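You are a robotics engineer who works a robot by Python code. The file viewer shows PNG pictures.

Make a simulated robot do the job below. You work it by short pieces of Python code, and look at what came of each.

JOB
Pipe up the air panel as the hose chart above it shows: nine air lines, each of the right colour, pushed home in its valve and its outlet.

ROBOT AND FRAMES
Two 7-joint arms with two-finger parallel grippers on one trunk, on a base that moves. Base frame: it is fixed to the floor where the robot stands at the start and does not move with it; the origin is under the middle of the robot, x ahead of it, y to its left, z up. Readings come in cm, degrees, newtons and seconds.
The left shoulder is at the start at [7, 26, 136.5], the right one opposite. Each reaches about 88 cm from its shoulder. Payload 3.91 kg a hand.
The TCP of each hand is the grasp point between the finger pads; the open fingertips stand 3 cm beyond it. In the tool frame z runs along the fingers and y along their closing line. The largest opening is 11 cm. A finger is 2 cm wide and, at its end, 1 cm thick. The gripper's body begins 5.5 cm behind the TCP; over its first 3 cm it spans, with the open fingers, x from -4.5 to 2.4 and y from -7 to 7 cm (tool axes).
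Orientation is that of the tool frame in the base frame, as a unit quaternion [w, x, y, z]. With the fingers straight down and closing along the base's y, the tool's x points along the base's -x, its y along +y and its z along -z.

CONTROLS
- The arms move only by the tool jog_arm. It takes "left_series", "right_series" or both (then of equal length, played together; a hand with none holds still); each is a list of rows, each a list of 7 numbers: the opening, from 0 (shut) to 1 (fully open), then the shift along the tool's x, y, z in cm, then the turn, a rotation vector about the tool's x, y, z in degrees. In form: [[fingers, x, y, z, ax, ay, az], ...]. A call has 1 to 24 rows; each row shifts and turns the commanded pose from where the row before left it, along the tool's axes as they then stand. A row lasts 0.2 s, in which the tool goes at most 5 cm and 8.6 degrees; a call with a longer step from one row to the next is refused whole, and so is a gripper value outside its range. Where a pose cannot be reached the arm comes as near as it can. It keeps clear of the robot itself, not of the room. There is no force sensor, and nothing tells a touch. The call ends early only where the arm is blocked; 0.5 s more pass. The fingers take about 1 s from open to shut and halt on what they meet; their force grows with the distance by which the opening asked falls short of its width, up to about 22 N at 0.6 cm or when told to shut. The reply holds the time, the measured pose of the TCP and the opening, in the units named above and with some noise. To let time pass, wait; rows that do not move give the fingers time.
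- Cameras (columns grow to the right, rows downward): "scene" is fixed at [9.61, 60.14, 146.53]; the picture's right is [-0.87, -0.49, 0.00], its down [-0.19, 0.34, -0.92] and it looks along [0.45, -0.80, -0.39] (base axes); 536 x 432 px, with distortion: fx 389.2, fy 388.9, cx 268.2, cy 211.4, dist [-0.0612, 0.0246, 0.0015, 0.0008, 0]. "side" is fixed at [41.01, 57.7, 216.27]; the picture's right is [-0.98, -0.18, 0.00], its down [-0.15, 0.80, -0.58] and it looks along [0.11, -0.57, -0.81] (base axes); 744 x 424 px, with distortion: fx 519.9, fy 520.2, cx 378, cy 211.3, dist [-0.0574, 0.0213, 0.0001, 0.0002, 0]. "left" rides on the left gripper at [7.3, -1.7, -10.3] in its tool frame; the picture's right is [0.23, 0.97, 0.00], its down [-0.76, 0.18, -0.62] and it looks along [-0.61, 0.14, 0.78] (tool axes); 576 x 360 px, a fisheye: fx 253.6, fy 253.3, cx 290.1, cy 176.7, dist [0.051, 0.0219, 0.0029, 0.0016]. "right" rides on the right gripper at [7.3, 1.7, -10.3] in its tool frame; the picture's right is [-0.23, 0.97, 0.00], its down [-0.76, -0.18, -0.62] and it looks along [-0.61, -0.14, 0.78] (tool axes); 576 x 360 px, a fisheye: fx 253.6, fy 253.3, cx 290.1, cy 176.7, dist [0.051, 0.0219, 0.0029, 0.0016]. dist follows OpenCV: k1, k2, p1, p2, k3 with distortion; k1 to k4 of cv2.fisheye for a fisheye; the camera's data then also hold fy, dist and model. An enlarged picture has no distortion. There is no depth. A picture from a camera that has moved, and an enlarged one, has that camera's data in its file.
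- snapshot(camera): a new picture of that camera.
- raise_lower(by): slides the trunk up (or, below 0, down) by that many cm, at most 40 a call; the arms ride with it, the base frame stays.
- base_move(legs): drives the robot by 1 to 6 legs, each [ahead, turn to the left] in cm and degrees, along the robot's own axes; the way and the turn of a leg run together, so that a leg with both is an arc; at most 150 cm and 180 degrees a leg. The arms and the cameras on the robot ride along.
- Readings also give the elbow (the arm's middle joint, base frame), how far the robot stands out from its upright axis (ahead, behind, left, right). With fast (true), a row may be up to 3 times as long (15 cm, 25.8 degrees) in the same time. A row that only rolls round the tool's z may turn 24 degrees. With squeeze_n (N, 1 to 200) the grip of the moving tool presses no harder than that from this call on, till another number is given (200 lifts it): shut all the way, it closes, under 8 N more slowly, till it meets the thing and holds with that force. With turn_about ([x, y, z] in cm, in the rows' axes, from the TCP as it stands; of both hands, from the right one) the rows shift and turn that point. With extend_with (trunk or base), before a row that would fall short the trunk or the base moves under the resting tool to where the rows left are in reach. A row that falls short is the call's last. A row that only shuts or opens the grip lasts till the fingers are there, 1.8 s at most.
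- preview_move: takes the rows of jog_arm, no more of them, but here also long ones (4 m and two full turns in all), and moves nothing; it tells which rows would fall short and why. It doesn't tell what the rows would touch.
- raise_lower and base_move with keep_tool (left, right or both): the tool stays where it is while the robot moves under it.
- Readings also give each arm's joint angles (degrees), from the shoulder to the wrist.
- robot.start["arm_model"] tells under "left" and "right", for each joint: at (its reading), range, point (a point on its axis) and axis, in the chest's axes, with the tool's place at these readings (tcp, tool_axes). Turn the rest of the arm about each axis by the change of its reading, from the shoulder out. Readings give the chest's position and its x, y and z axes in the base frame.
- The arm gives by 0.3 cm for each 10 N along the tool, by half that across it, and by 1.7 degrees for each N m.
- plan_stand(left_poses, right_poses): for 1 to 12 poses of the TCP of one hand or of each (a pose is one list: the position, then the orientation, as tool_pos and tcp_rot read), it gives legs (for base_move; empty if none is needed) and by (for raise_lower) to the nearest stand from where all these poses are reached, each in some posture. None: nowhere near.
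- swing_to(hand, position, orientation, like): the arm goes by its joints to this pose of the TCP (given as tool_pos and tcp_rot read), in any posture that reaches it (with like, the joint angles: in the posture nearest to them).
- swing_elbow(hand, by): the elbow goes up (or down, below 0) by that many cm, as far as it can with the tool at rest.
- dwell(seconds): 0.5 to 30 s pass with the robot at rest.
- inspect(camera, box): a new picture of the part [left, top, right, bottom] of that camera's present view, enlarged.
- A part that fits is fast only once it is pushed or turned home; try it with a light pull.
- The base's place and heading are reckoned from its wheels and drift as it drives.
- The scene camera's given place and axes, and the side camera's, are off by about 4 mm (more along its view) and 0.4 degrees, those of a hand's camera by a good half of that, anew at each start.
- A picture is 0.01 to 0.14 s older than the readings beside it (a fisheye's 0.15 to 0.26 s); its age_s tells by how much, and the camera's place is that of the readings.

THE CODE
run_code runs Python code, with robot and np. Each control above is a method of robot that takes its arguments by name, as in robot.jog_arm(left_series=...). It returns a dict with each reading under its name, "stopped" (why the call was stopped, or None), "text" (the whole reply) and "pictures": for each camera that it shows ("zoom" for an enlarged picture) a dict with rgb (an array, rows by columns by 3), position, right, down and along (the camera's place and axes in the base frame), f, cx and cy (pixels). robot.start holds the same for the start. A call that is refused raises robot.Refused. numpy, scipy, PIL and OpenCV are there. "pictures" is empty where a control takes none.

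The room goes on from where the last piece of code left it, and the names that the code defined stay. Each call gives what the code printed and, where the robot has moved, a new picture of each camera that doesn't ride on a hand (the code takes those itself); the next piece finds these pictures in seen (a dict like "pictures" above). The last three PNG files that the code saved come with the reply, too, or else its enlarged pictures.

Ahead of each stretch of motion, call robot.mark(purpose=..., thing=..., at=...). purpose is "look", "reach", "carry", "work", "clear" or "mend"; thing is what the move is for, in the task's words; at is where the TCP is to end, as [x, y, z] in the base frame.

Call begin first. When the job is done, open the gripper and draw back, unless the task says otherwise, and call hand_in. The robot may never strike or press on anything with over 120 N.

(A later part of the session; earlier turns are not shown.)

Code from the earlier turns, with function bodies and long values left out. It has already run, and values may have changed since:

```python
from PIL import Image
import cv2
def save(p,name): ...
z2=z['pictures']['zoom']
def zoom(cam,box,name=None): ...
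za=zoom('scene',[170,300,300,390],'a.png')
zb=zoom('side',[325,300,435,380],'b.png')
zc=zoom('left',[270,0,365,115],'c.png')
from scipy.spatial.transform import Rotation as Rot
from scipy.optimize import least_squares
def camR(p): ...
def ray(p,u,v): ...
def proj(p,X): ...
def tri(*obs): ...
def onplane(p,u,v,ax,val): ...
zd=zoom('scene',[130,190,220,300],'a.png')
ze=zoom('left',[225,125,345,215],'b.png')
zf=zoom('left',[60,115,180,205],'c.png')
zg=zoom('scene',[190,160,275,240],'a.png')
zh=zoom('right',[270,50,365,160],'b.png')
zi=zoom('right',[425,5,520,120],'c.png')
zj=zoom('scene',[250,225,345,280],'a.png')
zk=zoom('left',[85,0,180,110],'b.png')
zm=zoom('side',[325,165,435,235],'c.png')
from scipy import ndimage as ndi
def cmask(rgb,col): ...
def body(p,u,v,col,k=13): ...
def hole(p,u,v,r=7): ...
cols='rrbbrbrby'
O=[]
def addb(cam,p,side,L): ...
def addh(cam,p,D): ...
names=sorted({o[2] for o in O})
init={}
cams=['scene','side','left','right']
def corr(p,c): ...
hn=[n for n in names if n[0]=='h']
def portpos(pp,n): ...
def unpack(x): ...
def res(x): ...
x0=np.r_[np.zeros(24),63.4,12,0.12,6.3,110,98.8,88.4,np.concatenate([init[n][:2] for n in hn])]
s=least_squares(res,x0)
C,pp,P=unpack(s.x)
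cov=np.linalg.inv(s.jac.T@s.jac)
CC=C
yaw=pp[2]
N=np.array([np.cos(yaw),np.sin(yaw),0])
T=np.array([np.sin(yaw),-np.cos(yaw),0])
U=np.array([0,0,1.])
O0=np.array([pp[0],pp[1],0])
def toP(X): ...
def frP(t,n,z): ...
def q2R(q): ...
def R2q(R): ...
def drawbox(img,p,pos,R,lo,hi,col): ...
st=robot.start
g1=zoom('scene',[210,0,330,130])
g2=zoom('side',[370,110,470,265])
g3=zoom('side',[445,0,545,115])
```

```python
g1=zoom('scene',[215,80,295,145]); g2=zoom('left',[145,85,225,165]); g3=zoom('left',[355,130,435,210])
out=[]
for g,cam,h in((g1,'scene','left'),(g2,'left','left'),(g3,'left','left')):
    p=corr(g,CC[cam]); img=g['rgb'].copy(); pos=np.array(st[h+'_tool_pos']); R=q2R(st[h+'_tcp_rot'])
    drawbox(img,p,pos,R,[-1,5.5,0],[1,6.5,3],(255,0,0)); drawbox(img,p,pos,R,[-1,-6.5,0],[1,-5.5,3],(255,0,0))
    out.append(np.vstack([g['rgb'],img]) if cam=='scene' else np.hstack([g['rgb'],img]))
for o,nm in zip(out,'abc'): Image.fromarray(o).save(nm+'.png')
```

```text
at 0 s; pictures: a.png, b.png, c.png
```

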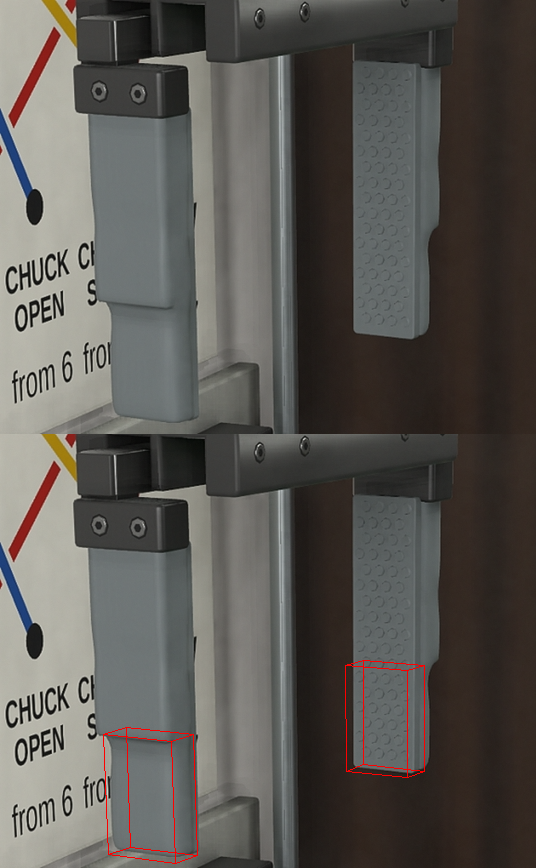

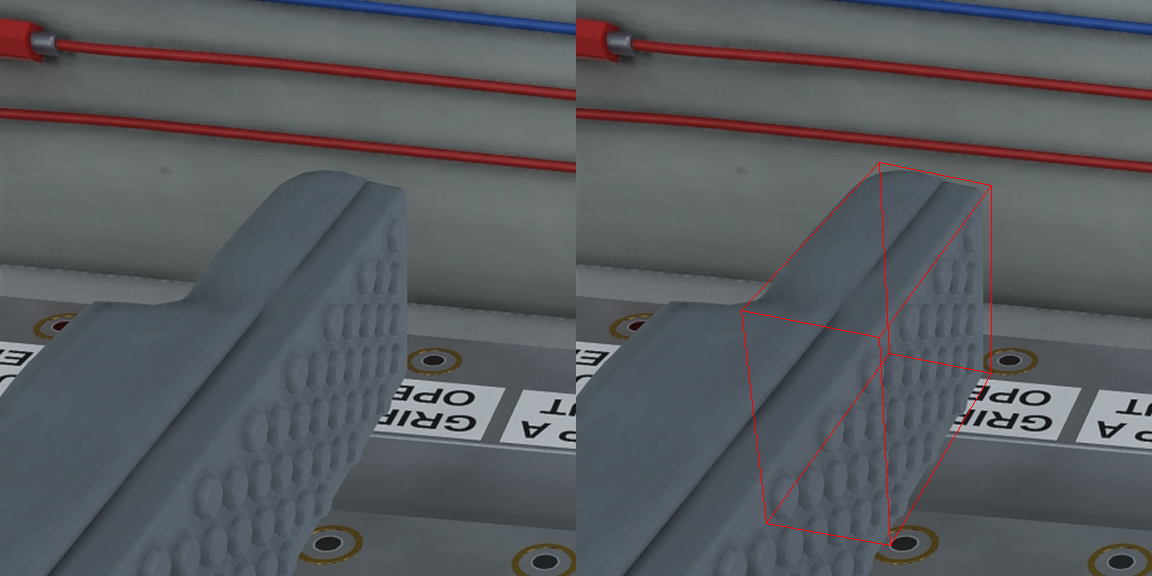

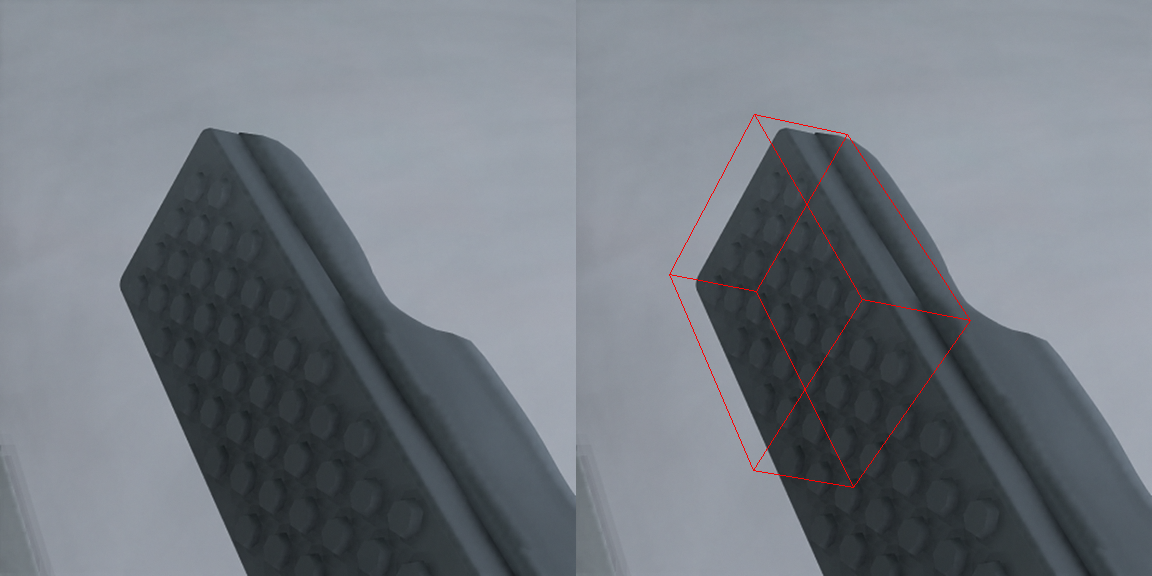

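```python
def around(cam,X,half,name=None,base=None):
    p0=base if base is not None else robot.snapshot(camera=cam)['pictures'][cam]
    u,v=proj(corr(p0,CC[cam]),X)
    H,W=p0['rgb'].shape[:2]
    box=[max(0,u-half),max(0,v-half),min(W,u+half),min(H,v+half)]
    p=robot.inspect(camera=cam,box=[int(round(b)) for b in box])['pictures']['zoom']
    if name: save(p,name)
    return p
PL=dict(L=2.4,R=0.82,pin=1.3,rp=0.27,fer=0.7,rf=0.36)
def plugwire(c,ax,side,PLd=None):
    d=PLd or PL
    ax=ax/np.linalg.norm(ax); s=side-ax*(side@ax); s/=np.linalg.norm(s); u=np.cross(ax,s); segs=[]
    V=[d['R']*(np.cos(k*np.pi/3)*s+np.sin(k*np.pi/3)*u) for k in range(6)]
    for k in range(6):
        for e in(-1,1): segs.append((c+e*ax*d['L']/2+V[k],c+e*ax*d['L']/2+V[(k+1)%6]))
        segs.append((c-ax*d['L']/2+V[k],c+ax*d['L']/2+V[k]))
    for a,r in((d['L']/2+d['pin'],d['rp']),(-d['L']/2-d['fer'],d['rf'])):
        W=[c+ax*a+r*(np.cos(k*np.pi/6)*s+np.sin(k*np.pi/6)*u) for k in range(12)]
        segs+=[(W[k],W[(k+1)%12]) for k in range(12)]
    return segs
def crop(p,X,half,sc,segs=(),col=(0,255,0)):
    u,v=proj(p,X); x0,y0=u-half,v-half
    M=np.array([[sc,0,-x0*sc],[0,sc,-y0*sc]]); img=cv2.warpAffine(p['rgb'],M,(int(2*half*sc),int(2*half*sc)),flags=cv2.INTER_CUBIC)
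    for a,b in segs:
        uv=(proj(p,np.array([a,b]))-[x0,y0])*sc
        cv2.line(img,tuple(np.round(uv[0]*16).astype(int)),tuple(np.round(uv[1]*16).astype(int)),col,1,cv2.LINE_AA,4)
    return img
row=[];row2=[];zz={}
for cam in ('scene','side','left'):
    g=corr(around(cam,P['h8L'],14),CC[cam]); zz[cam]=g
    d=np.linalg.norm(P['h8L']-g['position']); half=3.2*g['f']/d
    print(g['f'],half)
    row.append(cv2.resize(crop(g,P['h8L'],half,250/half),(500,500))); row2.append(cv2.resize(crop(g,P['h8L'],half,250/half,plugwire(P['h8L'],-T,N),(255,0,0)),(500,500)))
Image.fromarray(np.vstack([np.hstack(row),np.hstack(row2)])).save('a.png')
```

```text
5857.1 213.41471692621073
7806.9 178.92230073391323
2148.8 122.84997707858552
at 0 s; pictures: a.png
```

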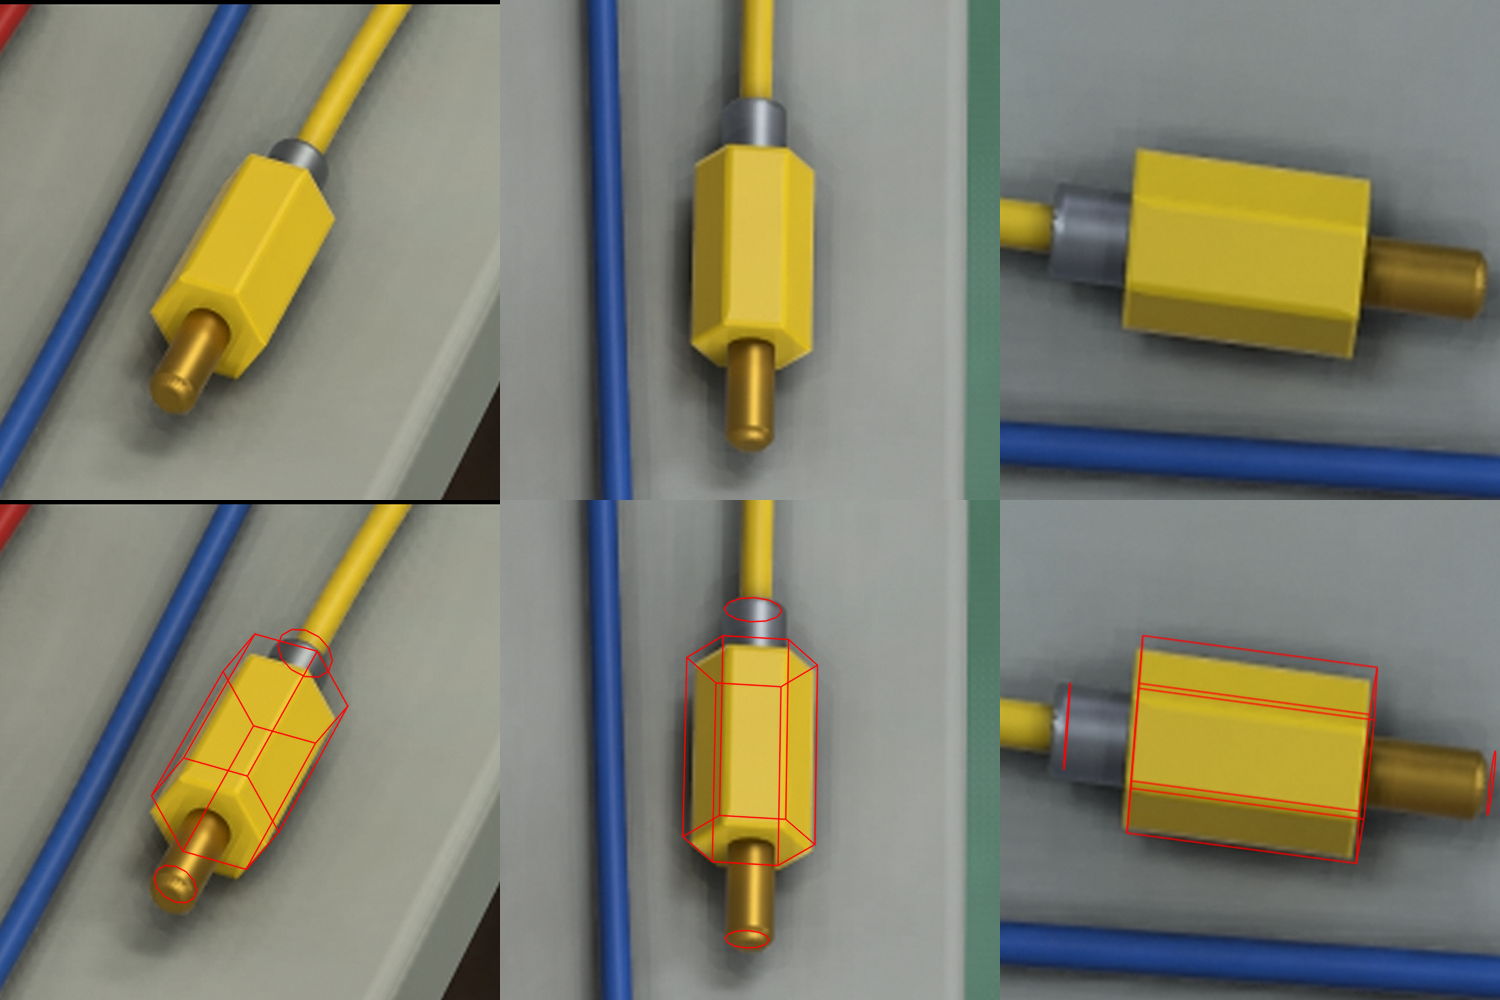

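```python
for cam,nm in(('scene','v1'),('left','v2')):
  for half in(10,14,20,30,45,45,60):
    g=around(cam,P[nm],half); gc=corr(g,CC[cam]); u,v=proj(gc,P[nm]); d=np.linalg.norm(P[nm]-gc['position'])
    r=int(0.5*g['f']/d)+1
    c=hole(g,u,v,r); o,dd=ray(gc,*c); e=(o+dd*d)-P[nm]
    print(cam,half,g['f'],np.round(np.array(c)-[u,v],2),e)
g=corr(around('scene',P['h8L'],14),CC['scene']); 
print(body(g,*proj(g,P['h8L']),'y',k=45),proj(g,P['h8L']))
print([(o[0],np.round(o[3],1),proj(corr(o[1],CC[o[0]]),P['h8L'])) for o in O if o[2]=='h8L'])
```

```text
scene 10 5857.1 [1.3  1.29] [-0.016 -0.005 -0.017]
scene 14 5857.1 [1.38 1.18] [-0.016 -0.006 -0.016]
scene 20 4183.7 [0.71 0.51] [-0.011 -0.005 -0.01 ]
scene 30 2785.2 [0.38 0.45] [-0.01  -0.002 -0.012]
scene 45 1852.5 [0.26 0.01] [-0.007 -0.007 -0.002]
scene 45 1852.5 [0.23 0.1 ] [-0.007 -0.005 -0.005]
scene 60 1386.7 [-0.    0.09] [-0.001  0.002 -0.005]
left 10 2148.8 [0.32 0.77] [0.011 0.009 0.01 ]
left 14 2148.8 [0.38 0.71] [0.009 0.01  0.009]
left 20 2148.8 [0.38 0.71] [0.009 0.01  0.009]
left 30 2148.8 [0.36 0.74] [0.01  0.01  0.009]
left 45 1590.6 [0.19 0.46] [0.009 0.007 0.008]
left 45 1590.6 [0.19 0.46] [0.009 0.007 0.008]
left 60 1175.4 [0.1  0.24] [0.006 0.005 0.006]
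(np.float64(274.18469025181525), np.float64(207.04109377413874)) [268.468 209.701]
[('scene', array([461.3, 176.4]), array([462.059, 175.465])), ('side', array([574. , 102.2]), array([573.3  , 102.131])), ('left', array([170.7,  91.8]), array([171.855,  91.531])), ('right', array([175.5, 223.8]), array([175.196, 224.14 ]))]
at 0 s; pictures: 060_zoom.png, 062_zoom.png, 064_zoom.png
```

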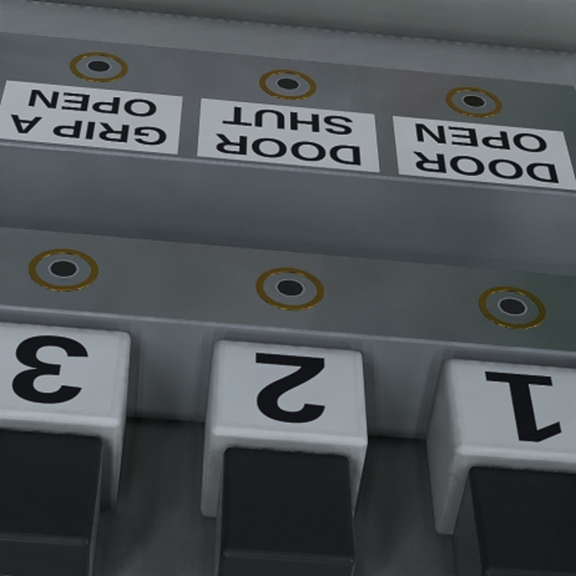

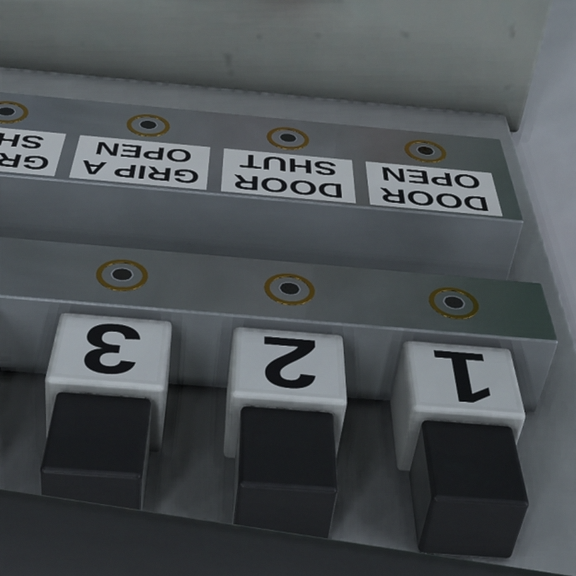

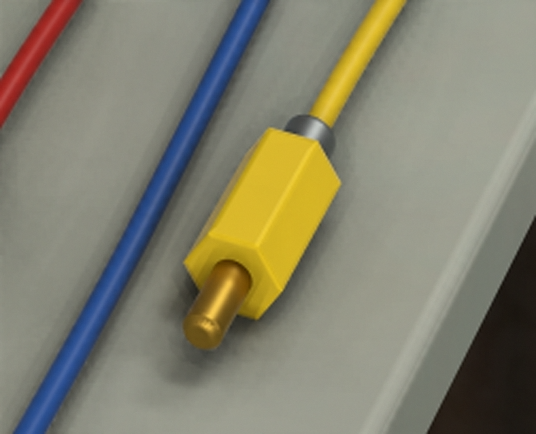

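```python
def onP(p,u,v,ax,val):
    o,d=ray(p,u,v); op=toP(o); dp=np.array([d@T,d@N,d[2]]); return op+dp*(val-op[ax])/dp[ax]
S=lambda p:corr(p,CC['scene'])
print('upper rail left end front top/bot',onP(S(zd),128,222,1,0),onP(S(zd),139,283,1,0))
a=onP(S(zd),128,222,1,0); print('back',onP(S(zd),73,203,0,a[0]))
print('lower rail left top',onP(S(zd),149,357,1,0),onP(S(z2),165,338,1,0),onP(S(z2),172,403,1,0))
print('right ends',onP(S(zg),423,35,1,0),onP(S(zg),423,92,1,0),onP(S(zg),425,162,1,0),onP(S(zg),425,264,1,0))
print('shelf corners',onP(S(zj),527,172,2,88.35),onP(S(zj),30,82,2,88.35),onP(corr(zc,CC['left']),516,65,2,88.35),onP(corr(zk,CC['left']),17,22,2,88.35))
print('valve1 white front', onP(S(zd),134,130,0,-2),onP(S(zd),143,200,0,-2), 'black',onP(S(zd),130,48,0,-1.7))
g=zoom('side',[300,0,470,200],'a.png'); g5=g
g=zoom('scene',[230,0,400,432],'b.png'); g6=g
g=zoom('right',[130,10,330,230],'c.png'); g7=g
```

```text
upper rail left end front top/bot [ -3.846   0.    111.879] [ -3.73    0.    108.446]
back [ -3.846   3.271 112.254]
lower rail left top [ -3.81    0.    104.231] [ -3.392   0.    103.979] [-3.71   0.    97.664]
right ends [ 53.233   0.    111.851] [ 53.144   0.    108.43 ] [ 53.323   0.    104.033] [53.16   0.    97.548]
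shelf corners [ 56.07  -27.067  88.35 ] [56.072  3.681 88.35 ] [ -6.981 -26.983  88.35 ] [ 56.379 -27.009  88.35 ]
valve1 white front [ -2.      0.514 115.862] [ -2.      0.591 112.062] black [ -1.7     0.311 120.027]
at 0 s; pictures: a.png, b.png, c.png
```

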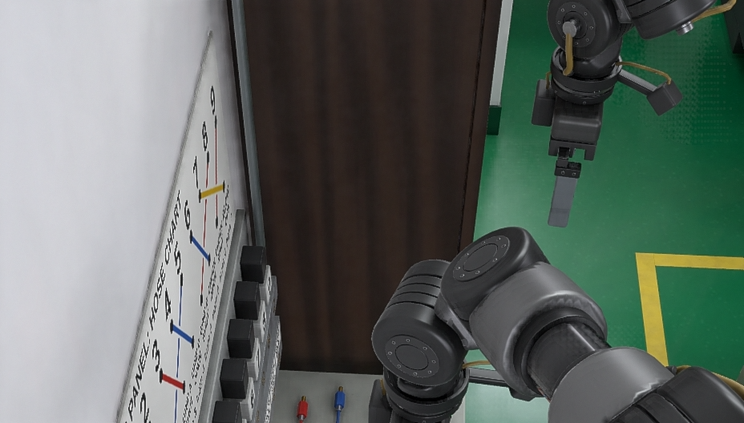

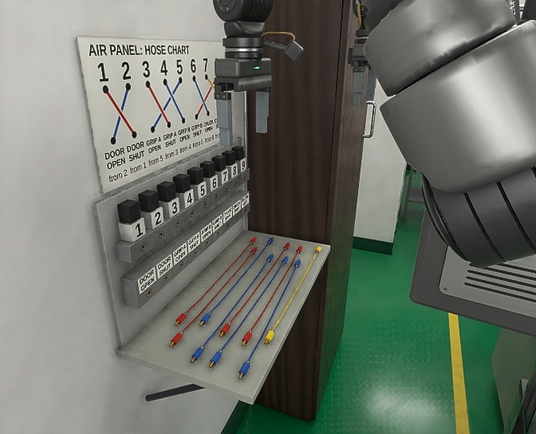

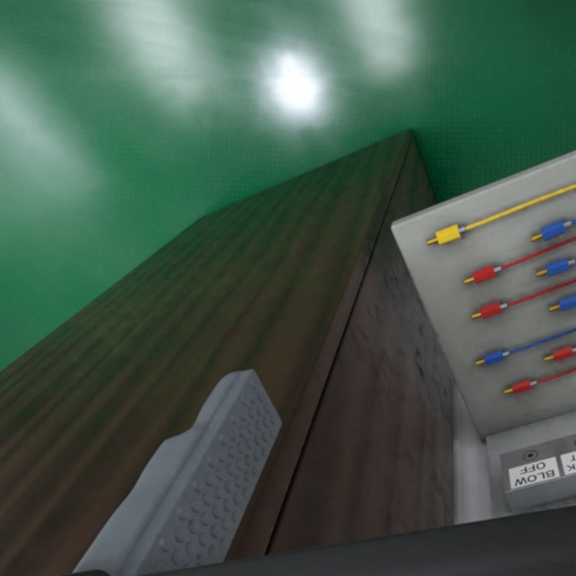

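```python
def planeof(p,a,b):
    o,d1=ray(p,*a);_,d2=ray(p,*b); n=np.cross(d1,d2); return n/np.linalg.norm(n),o
Rr=corr(g7,CC['right']); Sd=corr(g5,CC['side'])
print('floor corner',onP(Rr,410,129,2,0),onP(S(g6),316,422,2,0),onP(Rr,203,217,2,0))
pls=[planeof(Rr,(410,129),(250,500)),planeof(Sd,(503,0),(476,238))]
A=np.array([n[:2] for n,o in pls]); 
for zq in(100,130):
    b=np.array([n@o-n[2]*zq for n,o in pls]); xy=np.linalg.solve(A,b); print(xy,toP(np.r_[xy,zq]))
AM=robot.start['arm_model']
def fk(h,q,chest):
    m=AM[h]; R=np.eye(3); p=np.zeros(3); pts=[];axs=[]
    for i in range(7):
        a=np.array(m['axis'][i]); a=a/np.linalg.norm(a); c=np.array(m['point'][i])
        pts.append(R@c+p); axs.append(R@a)
        Ri=Rot.from_rotvec(a*np.radians(q[i]-m['at'][i])).as_matrix()
        p=p+R@(c-Ri@c); R=R@Ri
    return R@np.array(m['tcp'])+p+chest, R@np.array(m['tool_axes']).T, np.array(pts)+chest, np.array(axs)
def ik(h,pos,R,chest,q0,w=0.02):
    lo,hi=np.array(AM[h]['range']).T
    def f(q):
        p,Rr,_,_=fk(h,q,chest)
        return np.r_[p-pos,np.degrees(Rot.from_matrix(Rr@R.T).as_rotvec())*0.5,w*0.1*(q-q0)]
    s=least_squares(f,np.clip(q0,lo+1e-3,hi-1e-3),bounds=(lo,hi),max_nfev=60)
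    return s.x,np.linalg.norm(s.fun[:6])
for h in('left','right'):
    p,R,pts,_=fk(h,st[h+'_joint angles'],np.array(st['chest position'])); print(p,pts)
A_T=32.
def toolR(p,d,a=None):
    # p: pin direction, d: 'down' direction across the plug; camera on the hose side
    a=np.radians(A_T if a is None else a); p=p/np.linalg.norm(p); d=d-p*(d@p); d/=np.linalg.norm(d)
    z=np.sin(a)*p+np.cos(a)*d; x=-np.cos(a)*p+np.sin(a)*d; return np.c_[x,np.cross(z,x),z]
def rolld(th): # approach direction across the plug for a roll (deg, + = gripper on the left side)
    th=np.radians(th); return -np.cos(th)*U+np.sin(th)*T
print(toolR(N,-U))
r=robot.preview_move(left_series=[[1,0,0,20,0,0,0]]); print(r['text'])
```

```text
floor corner [ 61.275 -25.788   0.   ] [ 62.089 -26.021   0.   ] [120.648 -25.939   0.   ]
[ 44.381 -51.37 ] [ 60.755 -26.581 100.   ]
[ 44.603 -51.673] [ 61.083 -26.397 130.   ]
[ 45.682   1.49  134.695] [[  6.99   18.82  136.39 ]
 [  6.99   26.06  136.39 ]
 [ 13.348  25.726 145.791]
 [ 29.582  22.366 166.684]
 [ 39.858   2.926 158.641]
 [ 45.659   1.508 153.695]
 [ 45.666   1.503 148.195]]
[ 35.672 -38.792 137.116] [[  6.99  -18.73  136.4  ]
 [  6.99  -25.97  136.4  ]
 [  7.966 -33.771 144.599]
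 [ 13.046 -50.847 164.437]
 [ 30.829 -35.913 161.458]
 [ 35.655 -38.787 156.116]
 [ 35.661 -38.788 150.616]]
[[-0.842 -0.119  0.526]
 [-0.101  0.993  0.063]
 [-0.53   0.    -0.848]]
every row is in reach
at 0 s; pictures: scene, side
```

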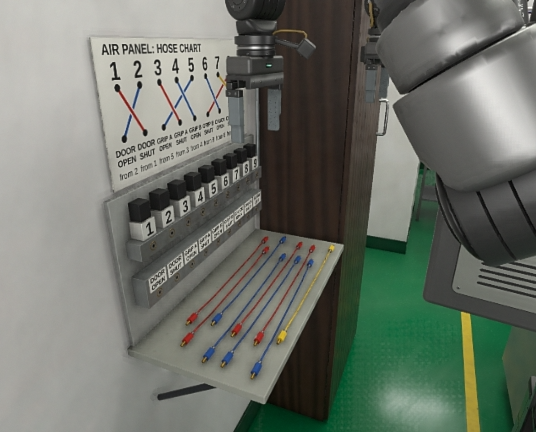

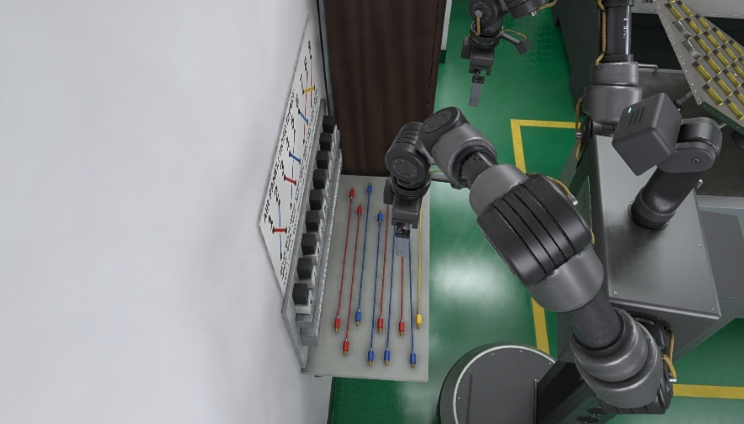

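```python
def tcp_for(c,R,off=(0.6,0,2.35)): return c-R@np.array(off)
def best_ik(h,pos,R,chest,q0,seeds=0):
    lo,hi=np.array(AM[h]['range']).T; mid=(lo+hi)/2; hr=(hi-lo)/2
    def f(q):
        p,Rr,_,_=fk(h,q,chest)
        return np.r_[(p-pos)*3,np.degrees(Rot.from_matrix(Rr@R.T).as_rotvec())*2,((q-mid)/hr)**4]
    s=least_squares(f,np.clip(q0,lo+1e-3,hi-1e-3),bounds=(lo,hi),max_nfev=80)
    return s.x,np.linalg.norm(s.fun[:6])/3,np.min(np.minimum(s.x-lo,hi-s.x))
KL={'g8':(P['h8L'],toolR(-T,-U)),'g1':(P['h1L'],toolR(-T,-U)),'pull':(frP(-18,-8,90),toolR(-T,-U)),
    'o9':(P['o9']-1.2*N,toolR(N,rolld(75))),'o5':(P['o5']-1.2*N,toolR(N,rolld(75))),'o1':(P['o1']-1.2*N,toolR(N,rolld(75)))}
KR={'g8':(P['h8R'],toolR(T,-U)),'gm':(frP(24,-7,89),toolR(T,-U)),'g7':(P['h7R'],toolR(T,-U)),
    'v9':(P['v9']-1.2*N,toolR(N,rolld(0))),'v5':(P['v5']-1.2*N,toolR(N,rolld(0))),'v1':(P['v1']-1.2*N,toolR(N,rolld(0)))}
import time
t0=time.time()
rng=np.random.default_rng(0)
for cz in(136,122,110):
    print('chest',cz)
    for h,K in(('left',KL),('right',KR)):
        lo,hi=np.array(AM[h]['range']).T
        for k,(c,R) in K.items():
            sols=[]
            for q0 in [np.array(st[h+'_joint angles']),np.array([20,30,0,90,0,0,0.])]+[rng.uniform(lo,hi) for _ in range(2)]:
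                q,e,m=best_ik(h,tcp_for(c,R),R,np.array([0,0,cz]),q0)
                if e<0.3 and not any(np.abs(q-s[0]).max()<10 for s in sols): sols.append((q,m))
            print(h,k,' | '.join(f"{np.round(q).astype(int)} m{m:.0f} el{np.round(fk(h,q,np.array([0,0,cz]))[2][3]).astype(int)}" for q,m in sols))
print(time.time()-t0)
```

```text
chest 136
left g8 
left g1 [  44   -7  -53   51   24 -113  112] m2 el[ 34  19 111] | [ 69 -23 120   8  70  64  14] m0 el[ 40  14 122]
left pull [  86    6 -137   72  -75    2 -104] m9 el[ 45  28 131]
left o9 
left o5 [ 36   4 -53  70 -10 -10 113] m27 el[ 31  26 107]
left o1 [ 20  21 -16  87 -42  -5 108] m42 el[ 22  39 104]
right g8 [  11   31  -25  105    4 -111   99] m4 el[ 16 -44 104]
right gm [  44   -4  -55   56   21 -108  103] m7 el[ 34 -21 110] | [ 68 -23  96   3  76  44  14] m0 el[ 40 -14 122]
right g7 [  86   11 -137   94  -74  -14  -99] m10 el[ 44 -31 131]
right v9 [-65 141  38  90 -31  -3 135] m1 el[ 36 -49 147] | [ 92  49 -95  86 -58 -14 118] m26 el[ 34 -52 137]
right v5 [  40   -1  -26   98   24 -106   -3] m9 el[ 34 -24 109] | [  97   20 -103   94  -66  -23  154] m18 el[ 43 -36 140]
right v1 [ 49 -19 -45  75  12 -99  31] m4 el[ 35 -11 115] | [ 61 -23 -29  56 -84 -90 114] m0 el[ 38 -10 122]
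chest 122
left g8 
left g1 [  98  -22 -147   53  -79   35 -108] m0 el[ 41  10 124]
left pull [ 107    6 -141   90  -74   14  -98] m6 el[ 44  28 131]
left o9 
left o5 [  95    4 -137   87   27  -31 -172] m0 el[ 45  26 123] | [ 42   4 -43  88 -24 -30 121] m27 el[34 26 95]
left o1 [ 29  26 -16 105 -50 -16 132] m34 el[26 42 93]
right g8 
right gm [  99  -18 -141   59  -78   22 -117] m5 el[ 42 -13 125]
right g7 
right v9 [-53 139  49  88 -50   7 132] m8 el[ 32 -49 138] | [ 116   45 -109   86  -64    0  125] m20 el[ 33 -51 134]
right v5 
right v1 [  65  -23  -45   74   31 -113   15] m0 el[ 39  -9 110]
chest 110
left g8 
left g1 [ 114  -22 -147   61  -81   46 -111] m0 el[ 40  10 122]
left pull [ 123    5 -143   96  -74   26 -102] m4 el[ 40  28 128]
left o9 
left o5 [ 108    8 -128   95   12  -30 -163] m9 el[ 44  29 120] | [ 51   0 -34  93 -41 -41 134] m23 el[38 24 88]
left o1 [ 45  33 -21 112 -57 -19 154] m18 el[32 45 89]
right g8 
right gm 
right g7 
right v9 [-45 143  54  77 -62  19 126] m4 el[ 31 -47 131] | [ 131   38 -118   75  -68   15  123] m16 el[ 32 -47 130]
right v5 [ 131   15 -112   85  -68   12  155] m16 el[ 36 -33 134]
right v1 
46.734320402145386
at 0 s; pictures: none, as the robot has not moved
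```

```python
def rotm(a,th):
    K=np.array([[0,-a[2],a[1]],[a[2],0,-a[0]],[-a[1],a[0],0]])
    return np.eye(3)+np.sin(th)[:,None,None]*K+(1-np.cos(th))[:,None,None]*(K@K)
def fkv(h,Q):
    m=AM[h]; n=len(Q); R=np.tile(np.eye(3),(n,1,1)); p=np.zeros((n,3)); pts=[];axs=[]
    for i in range(7):
        a=np.array(m['axis'][i]); a=a/np.linalg.norm(a); c=np.array(m['point'][i])
        pts.append(R@c+p); axs.append(R@a)
        Ri=rotm(a,np.radians(Q[:,i]-m['at'][i]))
        p=p+np.einsum('nij,nj->ni',R,c-Ri@c); R=R@Ri
    return R@np.array(m['tcp'])+p, R@np.array(m['tool_axes']).T, np.stack(pts,1), np.stack(axs,1)
def lims(h):
    lo,hi=np.array(AM[h]['range'],float).T.copy(); lo[5]=-85; hi[5]=85; return lo,hi
def ikv(h,Pos,Rs,Q0,it=80):
    lo,hi=lims(h); Q=np.clip(np.array(Q0,float),lo,hi)
    for k in range(it):
        p,R,pts,axs=fkv(h,Q)
        e=np.c_[Pos-p,Rot.from_matrix(Rs@R.transpose(0,2,1)).as_rotvec()*30]
        J=np.concatenate([np.cross(axs,p[:,None]-pts),axs*30],2).transpose(0,2,1)
        g=np.exp(-(Q-lo)/10)-np.exp(-(hi-Q)/10)
        Hd=np.exp(-(Q-lo)/10)+np.exp(-(hi-Q)/10)
        w=8.0 if k<it-15 else 0.3
        A=J.transpose(0,2,1)@J+np.eye(7)*(w*(Hd*5.7+0.3))[:,None,:]
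        dq=np.linalg.solve(A,(np.einsum('nji,nj->ni',J,e)+w*g)[...,None])[...,0]
        dq=np.degrees(dq); dq*=np.minimum(1,15/(np.abs(dq).max(1)+1e-9))[:,None]
        Q=np.clip(Q+dq,lo,hi)
    p,R,pts,axs=fkv(h,Q); e=np.linalg.norm(np.c_[Pos-p,Rot.from_matrix(Rs@R.transpose(0,2,1)).as_rotvec()*30],axis=1)
    return Q,e,np.minimum(Q-lo,hi-Q).min(1),pts
def relpose(pos,R,stand):
    x,y,hd,cz=stand; Rb=Rot.from_euler('z',hd,degrees=True).as_matrix()
    return Rb.T@(pos-[x,y,cz]),Rb.T@R
SEED={'left':[np.array([100,15,-120,80,-55,10,-110.]),np.array([40,10,-45,80,-20,-20,115.]),np.array([100,15,-120,80,-55,10,110.]),np.array([100,15,-120,80,-55,10,0.])],
      'right':[np.array([100,15,-120,80,-55,10,-110.]),np.array([40,10,-45,80,-20,-20,115.]),np.array([100,15,-120,80,-55,10,110.]),np.array([100,15,-120,80,-55,10,0.])]}
def table(h,K,stands,show=True):
    L=[(s,k,sd) for s in stands for k in K for sd in SEED[h]]
    PR=[relpose(tcp_for(*K[k]),K[k][1],s) for s,k,sd in L]
    Q,e,m,pts=ikv(h,np.array([a for a,b in PR]),np.array([b for a,b in PR]),[sd for s,k,sd in L])
    sc=np.where(e<0.1,m,-e).reshape(len(stands),len(K),-1); i=sc.argmax(2)
    Qb=np.take_along_axis(Q.reshape(len(stands),len(K),-1,7),i[:,:,None,None],2)[:,:,0]
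    return sc.max(2),Qb
def tcp_for(c,R,s=-0.7,D=0.5):
    a=np.radians(A_T); p=np.sin(a)*R[:,2]-np.cos(a)*R[:,0]; d=np.cos(a)*R[:,2]+np.sin(a)*R[:,0]
    return c+s*p+D*d-R@np.array([1,0,3.])
A_T=28.
KL={'g8':(P['h8L'],toolR(-T,-U)),'g7':(P['h7L'],toolR(-T,-U)),'g2':(P['h2L'],toolR(-T,-U)),'g1':(P['h1L'],toolR(-T,-U)),'pull':(frP(-18,-8,90),toolR(-T,-U)),
    'o9':(P['o9']-1.2*N,toolR(N,rolld(70))),'o5':(P['o5']-1.2*N,toolR(N,rolld(70))),'o1':(P['o1']-1.2*N,toolR(N,rolld(70)))}
KR={'g8':(P['h8R'],toolR(T,-U)),'g7':(P['h7R'],toolR(T,-U)),'g1':(P['h1R'],toolR(T,-U)),'gm':(frP(24,-7,89),toolR(T,-U)),
    'v9':(P['v9']-1.2*N,toolR(N,rolld(0))),'v5':(P['v5']-1.2*N,toolR(N,rolld(0))),'v1':(P['v1']-1.2*N,toolR(N,rolld(-20)))}
stands=[(x,y,hd,cz) for (x,y,hd) in((0,0,0),(0,0,-12),(0,0,-22),(0,-12,0),(0,-18,7),(8,-12,7),(-6,-12,0)) for cz in(142,130,118)]
t0=time.time()
sl,ql=table('left',KL,stands); sr,qr=table('right',KR,stands)
print(list(KL),list(KR),time.time()-t0)
for i,s in enumerate(stands): print(s,np.round(sl[i]),np.round(sr[i]))
```

```text
['g8', 'g7', 'g2', 'g1', 'pull', 'o9', 'o5', 'o1'] ['g8', 'g7', 'g1', 'gm', 'v9', 'v5', 'v1'] 3.5447604656219482
(0, 0, 0, 142) [ -6.   8.  -2.  -2.  11. -20.  29.  55.] [15. 12. 16.  1. 33. 20. 21.]
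(0, 0, 0, 130) [ -4.  10. -12.   3.  10. -26.  33.  43.] [ 9. 11. 10.  6. 26. 13. 10.]
(0, 0, 0, 118) [ -2.  11.  -8.   5.   9. -11.  31.  26.] [ 7. 11.  8.  7. 21. 14.  8.]
(0, 0, -12, 142) [ 8. 11. -3.  8. 13. -5. 42. 53.] [15. 12. 12. -7. 34. 25.  4.]
(0, 0, -12, 130) [ 9. 14.  6.  9.  9.  9. 44. 36.] [12. 11.  6. -4. 29. 22.  4.]
(0, 0, -12, 118) [10. 18.  8.  9.  7. 13. 33. 21.] [11. 13.  6. -8. 25. 22.  2.]
(0, 0, -22, 142) [12. 13.  9. 11. 13. 13. 52. 46.] [ 15.  10.  -6. -17.  29.  10. -14.]
(0, 0, -22, 130) [15. 13. 10. 10.  7. 25. 40. 29.] [ 13.  10.   4. -15.  29.  10. -13.]
(0, 0, -22, 118) [19. 11.  9.  9.  3. 26. 28. 17.] [ 13.  12.   2. -17.  24.   7. -14.]
(0, -12, 0, 142) [ 9. 11. -1.  8. 14. -5. 42. 55.] [12. 10.  7. -7. 30. 17. -0.]
(0, -12, 0, 130) [12. 12.  7.  8. 10. 13. 45. 43.] [11. 11.  7. -5. 25. 10. -1.]
(0, -12, 0, 118) [13. 14.  8.  8.  7. 16. 31. 28.] [ 11.  14.   7. -11.  22.  11.  -5.]
(0, -18, 7, 142) [ 9. 11. -3. -0. 16. -7. 40. 53.] [11. 10. -0. -6. 26. 11. -1.]
(0, -18, 7, 130) [12. 11.  6.  7. 11. 13. 44. 44.] [10. 12.  7. -4. 20.  4. -4.]
(0, -18, 7, 118) [14. 13.  7.  7.  8. 15. 32. 33.] [ 11.  14.   7. -13.  19.   6.  -8.]
(8, -12, 7, 142) [ 4.  9.  4.  9. 13.  3. 42. 55.] [ 9. 10. 11. -3. 22.  4. 10.]
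(8, -12, 7, 130) [ 4. 12.  6. 10. 10. 11. 43. 41.] [ 7. 11. 11.  2. 14.  6.  7.]
(8, -12, 7, 118) [ 6. 11.  7. 12.  9. 11. 26. 25.] [-1. 12. 11.  3. 15.  3.  7.]
(-6, -12, 0, 142) [ 8. 11.  2.  6. 14. -6. 36. 55.] [ 13.  10.  -4.  -7.  31.  20. -10.]
(-6, -12, 0, 130) [11. 11. -6.  1. 10. -1. 41. 45.] [ 11.  10.   5.  -7.  26.  19. -10.]
(-6, -12, 0, 118) [13. 12. -1.  3.  6. 10. 36. 33.] [ 11.  12.  -2.  -7.  22.  16. -12.]
at 0 s; pictures: none, as the robot has not moved
```

```python
KR={'g8':(P['h8L'],toolR(-T,-U)),'g7':(P['h7L'],toolR(-T,-U)),'g2':(P['h2L'],toolR(-T,-U)),'g1':(P['h1L'],toolR(-T,-U)),'g3':(P['h3L'],toolR(-T,-U)),
    'hold25':(frP(25,-12,133),toolR(N,rolld(-20))),'hold10':(frP(10,-12,133),toolR(N,rolld(-30))),
    'v9':(P['v9']-1.2*N,toolR(N,rolld(0))),'v5':(P['v5']-1.2*N,toolR(N,rolld(-20))),'v1':(P['v1']-1.2*N,toolR(N,rolld(-30)))}
KL={'air25':(frP(25,-22,96),toolR(-U,T)),'air10':(frP(10,-22,96),toolR(-U,T)),
    'o9':(P['o9']-1.2*N,toolR(N,rolld(75))),'o8':(P['o8']-1.2*N,toolR(N,rolld(75))),'o7':(P['o7']-1.2*N,toolR(N,rolld(75))),'o5':(P['o5']-1.2*N,toolR(N,rolld(75))),'o1':(P['o1']-1.2*N,toolR(N,rolld(75)))}
stands=[(x,y,hd,cz) for (x,y,hd) in((0,0,0),(0,0,-7),(0,0,-14),(0,0,-22),(6,0,-7),(6,0,-14),(10,0,-10),(10,0,-18)) for cz in(136,127,118)]
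sl,ql=table('left',KL,stands); sr,qr=table('right',KR,stands)
print(list(KL),list(KR))
for i,s in enumerate(stands): print(s,np.round(sl[i]),np.round(sr[i]))
i=stands.index((6,0,-7,127))
for k,q in zip(KL,ql[i]): print(k,np.round(q))
for k,q in zip(KR,qr[i]): print(k,np.round(q))
```

```text
['air25', 'air10', 'o9', 'o8', 'o7', 'o5', 'o1'] ['g8', 'g7', 'g2', 'g1', 'g3', 'hold25', 'hold10', 'v9', 'v5', 'v1']
(0, 0, 0, 136) [ 39.  36. -18. -12.  11.  31.  50.] [39. 26. 29. 13. 19. -1.  9. 29. 24. 21.]
(0, 0, 0, 127) [ 38.  24. -55.   4.  17.  33.  40.] [31. 26. 32. 18. 22.  2. 10. 25. 18. 11.]
(0, 0, 0, 118) [ 31.  16. -10.   8.  18.  32.  28.] [24. 26. 34. 20. 23.  9.  9. 21. 15.  9.]
(0, 0, -7, 136) [43. 30. -8.  9. 22. 39. 50.] [33. 18. 17. -3.  8.  4.  9. 31. 28. 17.]
(0, 0, -7, 127) [32. 18.  1. 16. 25. 40. 38.] [34. 18. 21.  5. 12.  7. 10. 27. 22. 16.]
(0, 0, -7, 118) [25. 10.  6. 17. 26. 36. 26.] [31. 18. 23.  8. 13. 13. 11. 24. 19. 13.]
(0, 0, -14, 136) [37. 25.  3. 21. 31. 46. 44.] [ 25.  10.   3. -12.  -6.   9.   9.  31.  32.   7.]
(0, 0, -14, 127) [26. 13. 14. 25. 33. 45. 33.] [ 26.  11.   9. -10.   1.  11.  11.  28.  27.   7.]
(0, 0, -14, 118) [18.  4. 17. 26. 32. 36. 24.] [26. 11. 12. -6.  3. 17. 13. 25. 24.  5.]
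(0, 0, -22, 136) [31. 21. 21. 31. 39. 50. 39.] [ 16.   1.  -9. -23. -20.  14.   9.  29.  21.  -7.]
(0, 0, -22, 127) [19.  8. 26. 34. 41. 38. 27.] [ 17.   2.  -7. -19. -13.  17.  12.  28.  20.  -6.]
(0, 0, -22, 118) [11. -1. 27. 34. 39. 30. 19.] [ 17.   2.  -3. -19. -10.  22.  14.  24.  19.  -8.]
(6, 0, -7, 136) [34. 22.  0. 15. 26. 42. 39.] [35. 19. 25. 10. 14. -2. 13. 29. 20. 16.]
(6, 0, -7, 127) [23.  9.  8. 19. 28. 41. 27.] [26. 18. 27. 13. 15. -2. 13. 26. 13.  9.]
(6, 0, -7, 118) [15. -0. 10. 19. 27. 33. 18.] [19. 17. 28. 15. 16.  5. 11. 23. 10. 12.]
(6, 0, -14, 136) [29. 18. 13. 24. 33. 46. 34.] [28. 13. 14. -4.  5. -1. 11. 31. 24. 11.]
(6, 0, -14, 127) [17.  5. 18. 27. 35. 34. 22.] [27. 12. 17.  2.  7.  2. 12. 28. 18. 10.]
(6, 0, -14, 118) [ 9. -6. 19. 27. 33. 27. 12.] [25. 11. 18.  4.  7.  9. 12. 26. 15.  7.]
(10, 0, -10, 136) [27. 15. 10. 21. 30. 44. 30.] [32. 17. 24. 10. 13. -1. 16. 29. 15. 10.]
(10, 0, -10, 127) [16.  2. 14. 23. 32. 31. 18.] [22. 14. 25. 12. 13. -1. 15. 26.  8. 10.]
(10, 0, -10, 118) [ 7. -9. 15. 23. 30. 23.  8.] [15. 13. 26. 13. 13.  1. 12. 23.  6. 13.]
(10, 0, -18, 136) [22. 12. 20. 30. 38. 37. 27.] [25. 10. 13. -4.  4. -2. 13. 31. 21.  8.]
(10, 0, -18, 127) [10. -3. 23. 32. 39. 25. 13.] [23.  8. 15.  1.  4. -1. 13. 29. 14.  7.]
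(10, 0, -18, 118) [  1. -15.  24.  31.  32.  16.   3.] [21.  7. 16.  2.  5.  6. 13. 27. 12.  5.]
air25 [  55.   25.  -85.  121.  -24.  -32. -113.]
air10 [  51.   50.  -86.  135.  -19.  -21. -120.]
o9 [ 57. -15. -80.  53.   4. -21. 138.]
o8 [ 53.  -4. -75.  71.   3. -27. 134.]
o7 [ 48.   5. -70.  84.  -0. -30. 130.]
o5 [ 36.  19. -55. 103. -12. -30. 127.]
o1 [ 11.  43. -18. 117. -33. -10. 134.]
g8 [  82.   11. -107.  118.  -48.  -15.   85.]
g7 [  79.   -5. -103.  104.  -52.  -15.   89.]
g2 [  84.    4. -106.   82.  -48.    8.   66.]
g1 [  82.  -10. -104.   65.  -50.   11.   64.]
g3 [  81.   -8. -102.   81.  -51.    0.   74.]
hold25 [133.  30. -87. 110. -71.  21. 172.]
hold10 [ 147.   14. -108.  111.  -35.   18. -159.]
v9 [ 116.   40. -116.   94.  -58.    1.  132.]
v5 [102.  26. -93. 102. -61.  -6. 159.]
v1 [ 124.  -12. -127.   93.  -20.   -2. -163.]
at 0 s; pictures: none, as the robot has not moved
```

```python
AT={'right':40.,'left':48.}
def toolR(h,p,d,a=None):
    # p: pin direction, d: direction across the plug in which the fingers reach; camera on the pin's side
    a=np.radians(AT[h] if a is None else a); p=p/np.linalg.norm(p); d=d-p*(d@p); d/=np.linalg.norm(d)
    z=np.sin(a)*p+np.cos(a)*d; x=np.cos(a)*p-np.sin(a)*d; return np.c_[x,np.cross(z,x),z]
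def nominal_grip(h):
    a=np.radians(AT[h]); p=np.array([np.cos(a),0,np.sin(a)]); d=np.array([-np.sin(a),0,np.cos(a)])
    fc=np.array([1,0,3.]); rc=np.array([-1,0,3.])
    if h=='right': c=p*(fc@p+0.2-1.2)+d*(rc@d-0.48)
    else: c=p*(fc@p+0.3-1.2)+d*(fc@d+0.2)
    return c,p
GN={h:nominal_grip(h) for h in AT}; print(GN)
def table(h,K,stands):
    L=[(s,k,sd) for s in stands for k in K for sd in SEED[h]]
    PR=[relpose(K[k][0]-K[k][1]@GN[h][0],K[k][1],s) for s,k,sd in L]
    Q,e,m,pts=ikv(h,np.array([a for a,b in PR]),np.array([b for a,b in PR]),[sd for s,k,sd in L])
    sc=np.where(e<0.1,m,-e).reshape(len(stands),len(K),-1); i=sc.argmax(2)
    Qb=np.take_along_axis(Q.reshape(len(stands),len(K),-1,7),i[:,:,None,None],2)[:,:,0]
    return sc.max(2),Qb
r_=lambda p,d:toolR('right',p,d); l_=lambda p,d:toolR('left',p,d)
KR={'g8':(P['h8L'],r_(-T,-U)),'g7':(P['h7L'],r_(-T,-U)),'g2':(P['h2L'],r_(-T,-U)),'g1':(P['h1L'],r_(-T,-U)),'g3':(P['h3L'],r_(-T,-U)),
    'hold25':(frP(25,-12,131),r_(N,rolld(-20))),'hold10':(frP(10,-12,131),r_(N,rolld(-30))),
    'v9':(P['v9']-1.2*N,r_(N,rolld(0))),'v5':(P['v5']-1.2*N,r_(N,rolld(-15))),'v1':(P['v1']-1.2*N,r_(N,rolld(-25)))}
KL={'air25':(frP(25,-22,95),l_(-U,T)),'air10':(frP(10,-22,95),l_(-U,T)),
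    'o9':(P['o9']-1.2*N,l_(N,rolld(80))),'o8':(P['o8']-1.2*N,l_(N,rolld(80))),'o7':(P['o7']-1.2*N,l_(N,rolld(80))),'o5':(P['o5']-1.2*N,l_(N,rolld(80))),'o1':(P['o1']-1.2*N,l_(N,rolld(80)))}
stands=[(x,y,hd,cz) for (x,y,hd) in((0,0,0),(0,0,-7),(0,0,-14),(0,0,-22),(6,0,-7),(6,0,-14),(-6,0,-10),(-6,0,-18),(0,-12,0),(3,-17,7)) for cz in(136,127,118)]
sl,ql=table('left',KL,stands); sr,qr=table('right',KR,stands)
print(list(KL),list(KR))
for i,s in enumerate(stands): print(s,np.round(sl[i]),np.round(sr[i]))
i=stands.index((0,0,-14,127))
for k,q in zip(KL,ql[i]): print(k,np.round(q))
for k,q in zip(KR,qr[i]): print(k,np.round(q))
```

```text
{'right': (array([-0.284,  0.   ,  2.974]), array([0.766, 0.   , 0.643])), 'left': (array([0.249, 0.   , 2.465]), array([0.669, 0.   , 0.743]))}
['air25', 'air10', 'o9', 'o8', 'o7', 'o5', 'o1'] ['g8', 'g7', 'g2', 'g1', 'g3', 'hold25', 'hold10', 'v9', 'v5', 'v1']
(0, 0, 0, 136) [ 30.  33. -25. -13.   2.  26.  49.] [42. 33. 34. 19. 26. 17. 21. 37. 37. 24.]
(0, 0, 0, 127) [ 29.  24. -17.  -6.  10.  30.  36.] [31. 34. 39. 25. 29. 25. 28. 31. 34. 23.]
(0, 0, 0, 118) [ 29.  18. -21.   2.  13.  32.  26.] [23. 33. 41. 28. 30. 21. 26. 26. 32. 22.]
(0, 0, -7, 136) [ 38.  27. -21.  -7.  13.  34.  44.] [40. 25. 22.  5. 15. 24. 28. 38. 39. 16.]
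(0, 0, -7, 127) [ 35.  17. -16.   8.  19.  37.  30.] [37. 26. 27. 12. 19. 30. 34. 33. 36. 15.]
(0, 0, -7, 118) [30. 11. -3. 12. 22. 36. 20.] [29. 26. 30. 16. 21. 25. 28. 29. 34. 14.]
(0, 0, -14, 136) [38. 22. -6. 10. 23. 40. 39.] [32. 17.  8. -8.  3. 31. 29. 39. 35.  8.]
(0, 0, -14, 127) [29. 11.  4. 18. 27. 43. 25.] [33. 18. 15. -2.  8. 34. 30. 35. 35.  7.]
(0, 0, -14, 118) [23.  5. 10. 21. 29. 34. 15.] [34. 19. 18.  3. 10. 28. 29. 32. 33.  6.]
(0, 0, -22, 136) [31. 16.  8. 22. 31. 45. 34.] [ 22.   8. -11. -17. -13.  36.  21.  40.  25.  -3.]
(0, 0, -22, 127) [21.  5. 18. 27. 34. 38. 20.] [ 24.   9.   0. -12.  -6.  35.  22.  36.  24.  -4.]
(0, 0, -22, 118) [15. -2. 22. 29. 34. 28. 10.] [ 25.  10.   4. -12.  -2.  31.  21.  34.  23.  -5.]
(6, 0, -7, 136) [ 36.  18. -19.   4.  16.  34.  34.] [38. 28. 30. 16. 21. 11. 16. 37. 34. 16.]
(6, 0, -7, 127) [26.  7. -4. 10. 19. 35. 20.] [26. 27. 33. 20. 23. 20. 24. 31. 31. 15.]
(6, 0, -7, 118) [20.  0.  2. 12. 21. 32. 10.] [18. 26. 35. 22. 24. 22. 25. 27. 33. 15.]
(6, 0, -14, 136) [30. 13. -2. 13. 23. 38. 30.] [35. 21. 19.  4. 11. 18. 22. 38. 38. 10.]
(6, 0, -14, 127) [20.  2.  7. 18. 25. 36. 16.] [32. 20. 23.  9. 14. 26. 30. 34. 36.  8.]
(6, 0, -14, 118) [14. -6. 11. 19. 25. 26.  5.] [24. 19. 25. 12. 15. 25. 27. 31. 35.  9.]
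(-6, 0, -10, 136) [ 41.  35. -15.  -6.  11.  35.  52.] [32. 17. -3. -9. -3. 36. 31. 40. 36.  9.]
(-6, 0, -10, 127) [ 41.  26. -18.   6.  20.  40.  39.] [35. 20. 11. -9.  6. 34. 31. 35. 35.  8.]
(-6, 0, -10, 118) [ 38.  20. -10.  13.  24.  42.  29.] [36. 21. 15. -1.  9. 30. 29. 31. 33.  7.]
(-6, 0, -18, 136) [44. 28. -5. 10. 25. 44. 46.] [ 21.   6.  -8. -17. -15.  36.  22.  36.  23.  -6.]
(-6, 0, -18, 127) [35. 18.  4. 21. 32. 49. 33.] [ 24.   9.  -5. -16. -11.  34.  22.  35.  23.  -6.]
(-6, 0, -18, 118) [29. 12. 13. 26. 35. 39. 23.] [ 25.  11.  -1. -17.  -6.  31.  20.  32.  21.  -8.]
(0, -12, 0, 136) [38. 29. -5. 14. 25. 43. 51.] [31. 15. 16. -9.  4. 24. 23. 33. 34.  6.]
(0, -12, 0, 127) [29. 19.  8. 19. 29. 47. 38.] [32. 16. 21.  3.  9. 29. 24. 29. 32.  5.]
(0, -12, 0, 118) [24. 13. 12. 22. 31. 37. 28.] [32. 16. 24.  7. 12. 22. 24. 26. 31.  4.]
(3, -17, 7, 136) [36. 30.  4. 16. 26. 43. 54.] [32. 16. 23.  2.  9. 17. 20. 28. 29.  7.]
(3, -17, 7, 127) [27. 20. 10. 20. 30. 44. 41.] [32. 16. 27. 10. 13. 24. 22. 24. 29.  5.]
(3, -17, 7, 118) [21. 14. 13. 22. 31. 35. 31.] [30. 16. 29. 13. 15. 18. 22. 22. 29.  4.]
air25 [ 79.  22. -98. 115. -40. -26.  98.]
air10 [ 76.  47. -98. 133. -38. -25.  89.]
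o9 [  64.  -19. -104.   37.   22.  -36.  -16.]
o8 [ 59.  -5. -94.  60.  32. -40. -37.]
o7 [ 52.   4. -85.  76.  36. -40. -51.]
o5 [ 38.  20. -69.  99.  32. -37. -66.]
o1 [ 28.  58. -68. 119.  31. -24. -50.]
g8 [  76.   10. -102.  100.  -42.    1. -117.]
g7 [  73.   -5.  -98.   89.  -45.   -2. -114.]
g2 [  81.   -8. -110.   53.  -39.   32. -127.]
g1 [  81.  -23. -126.   35.  -23.   44. -112.]
g3 [  78.  -15. -103.   58.  -43.   19. -123.]
hold25 [ 134.   21. -103.  106.  -50.    8.   -7.]
hold10 [132.   7. -96. 103. -47.   1.  10.]
v9 [ 105.   30. -106.   80.  -49.   -6.  -59.]
v5 [ 105.   12. -104.   90.  -47.  -13.  -27.]
v1 [ 98. -16. -92.  72. -53. -21. -18.]
at 0 s; pictures: none, as the robot has not moved
```

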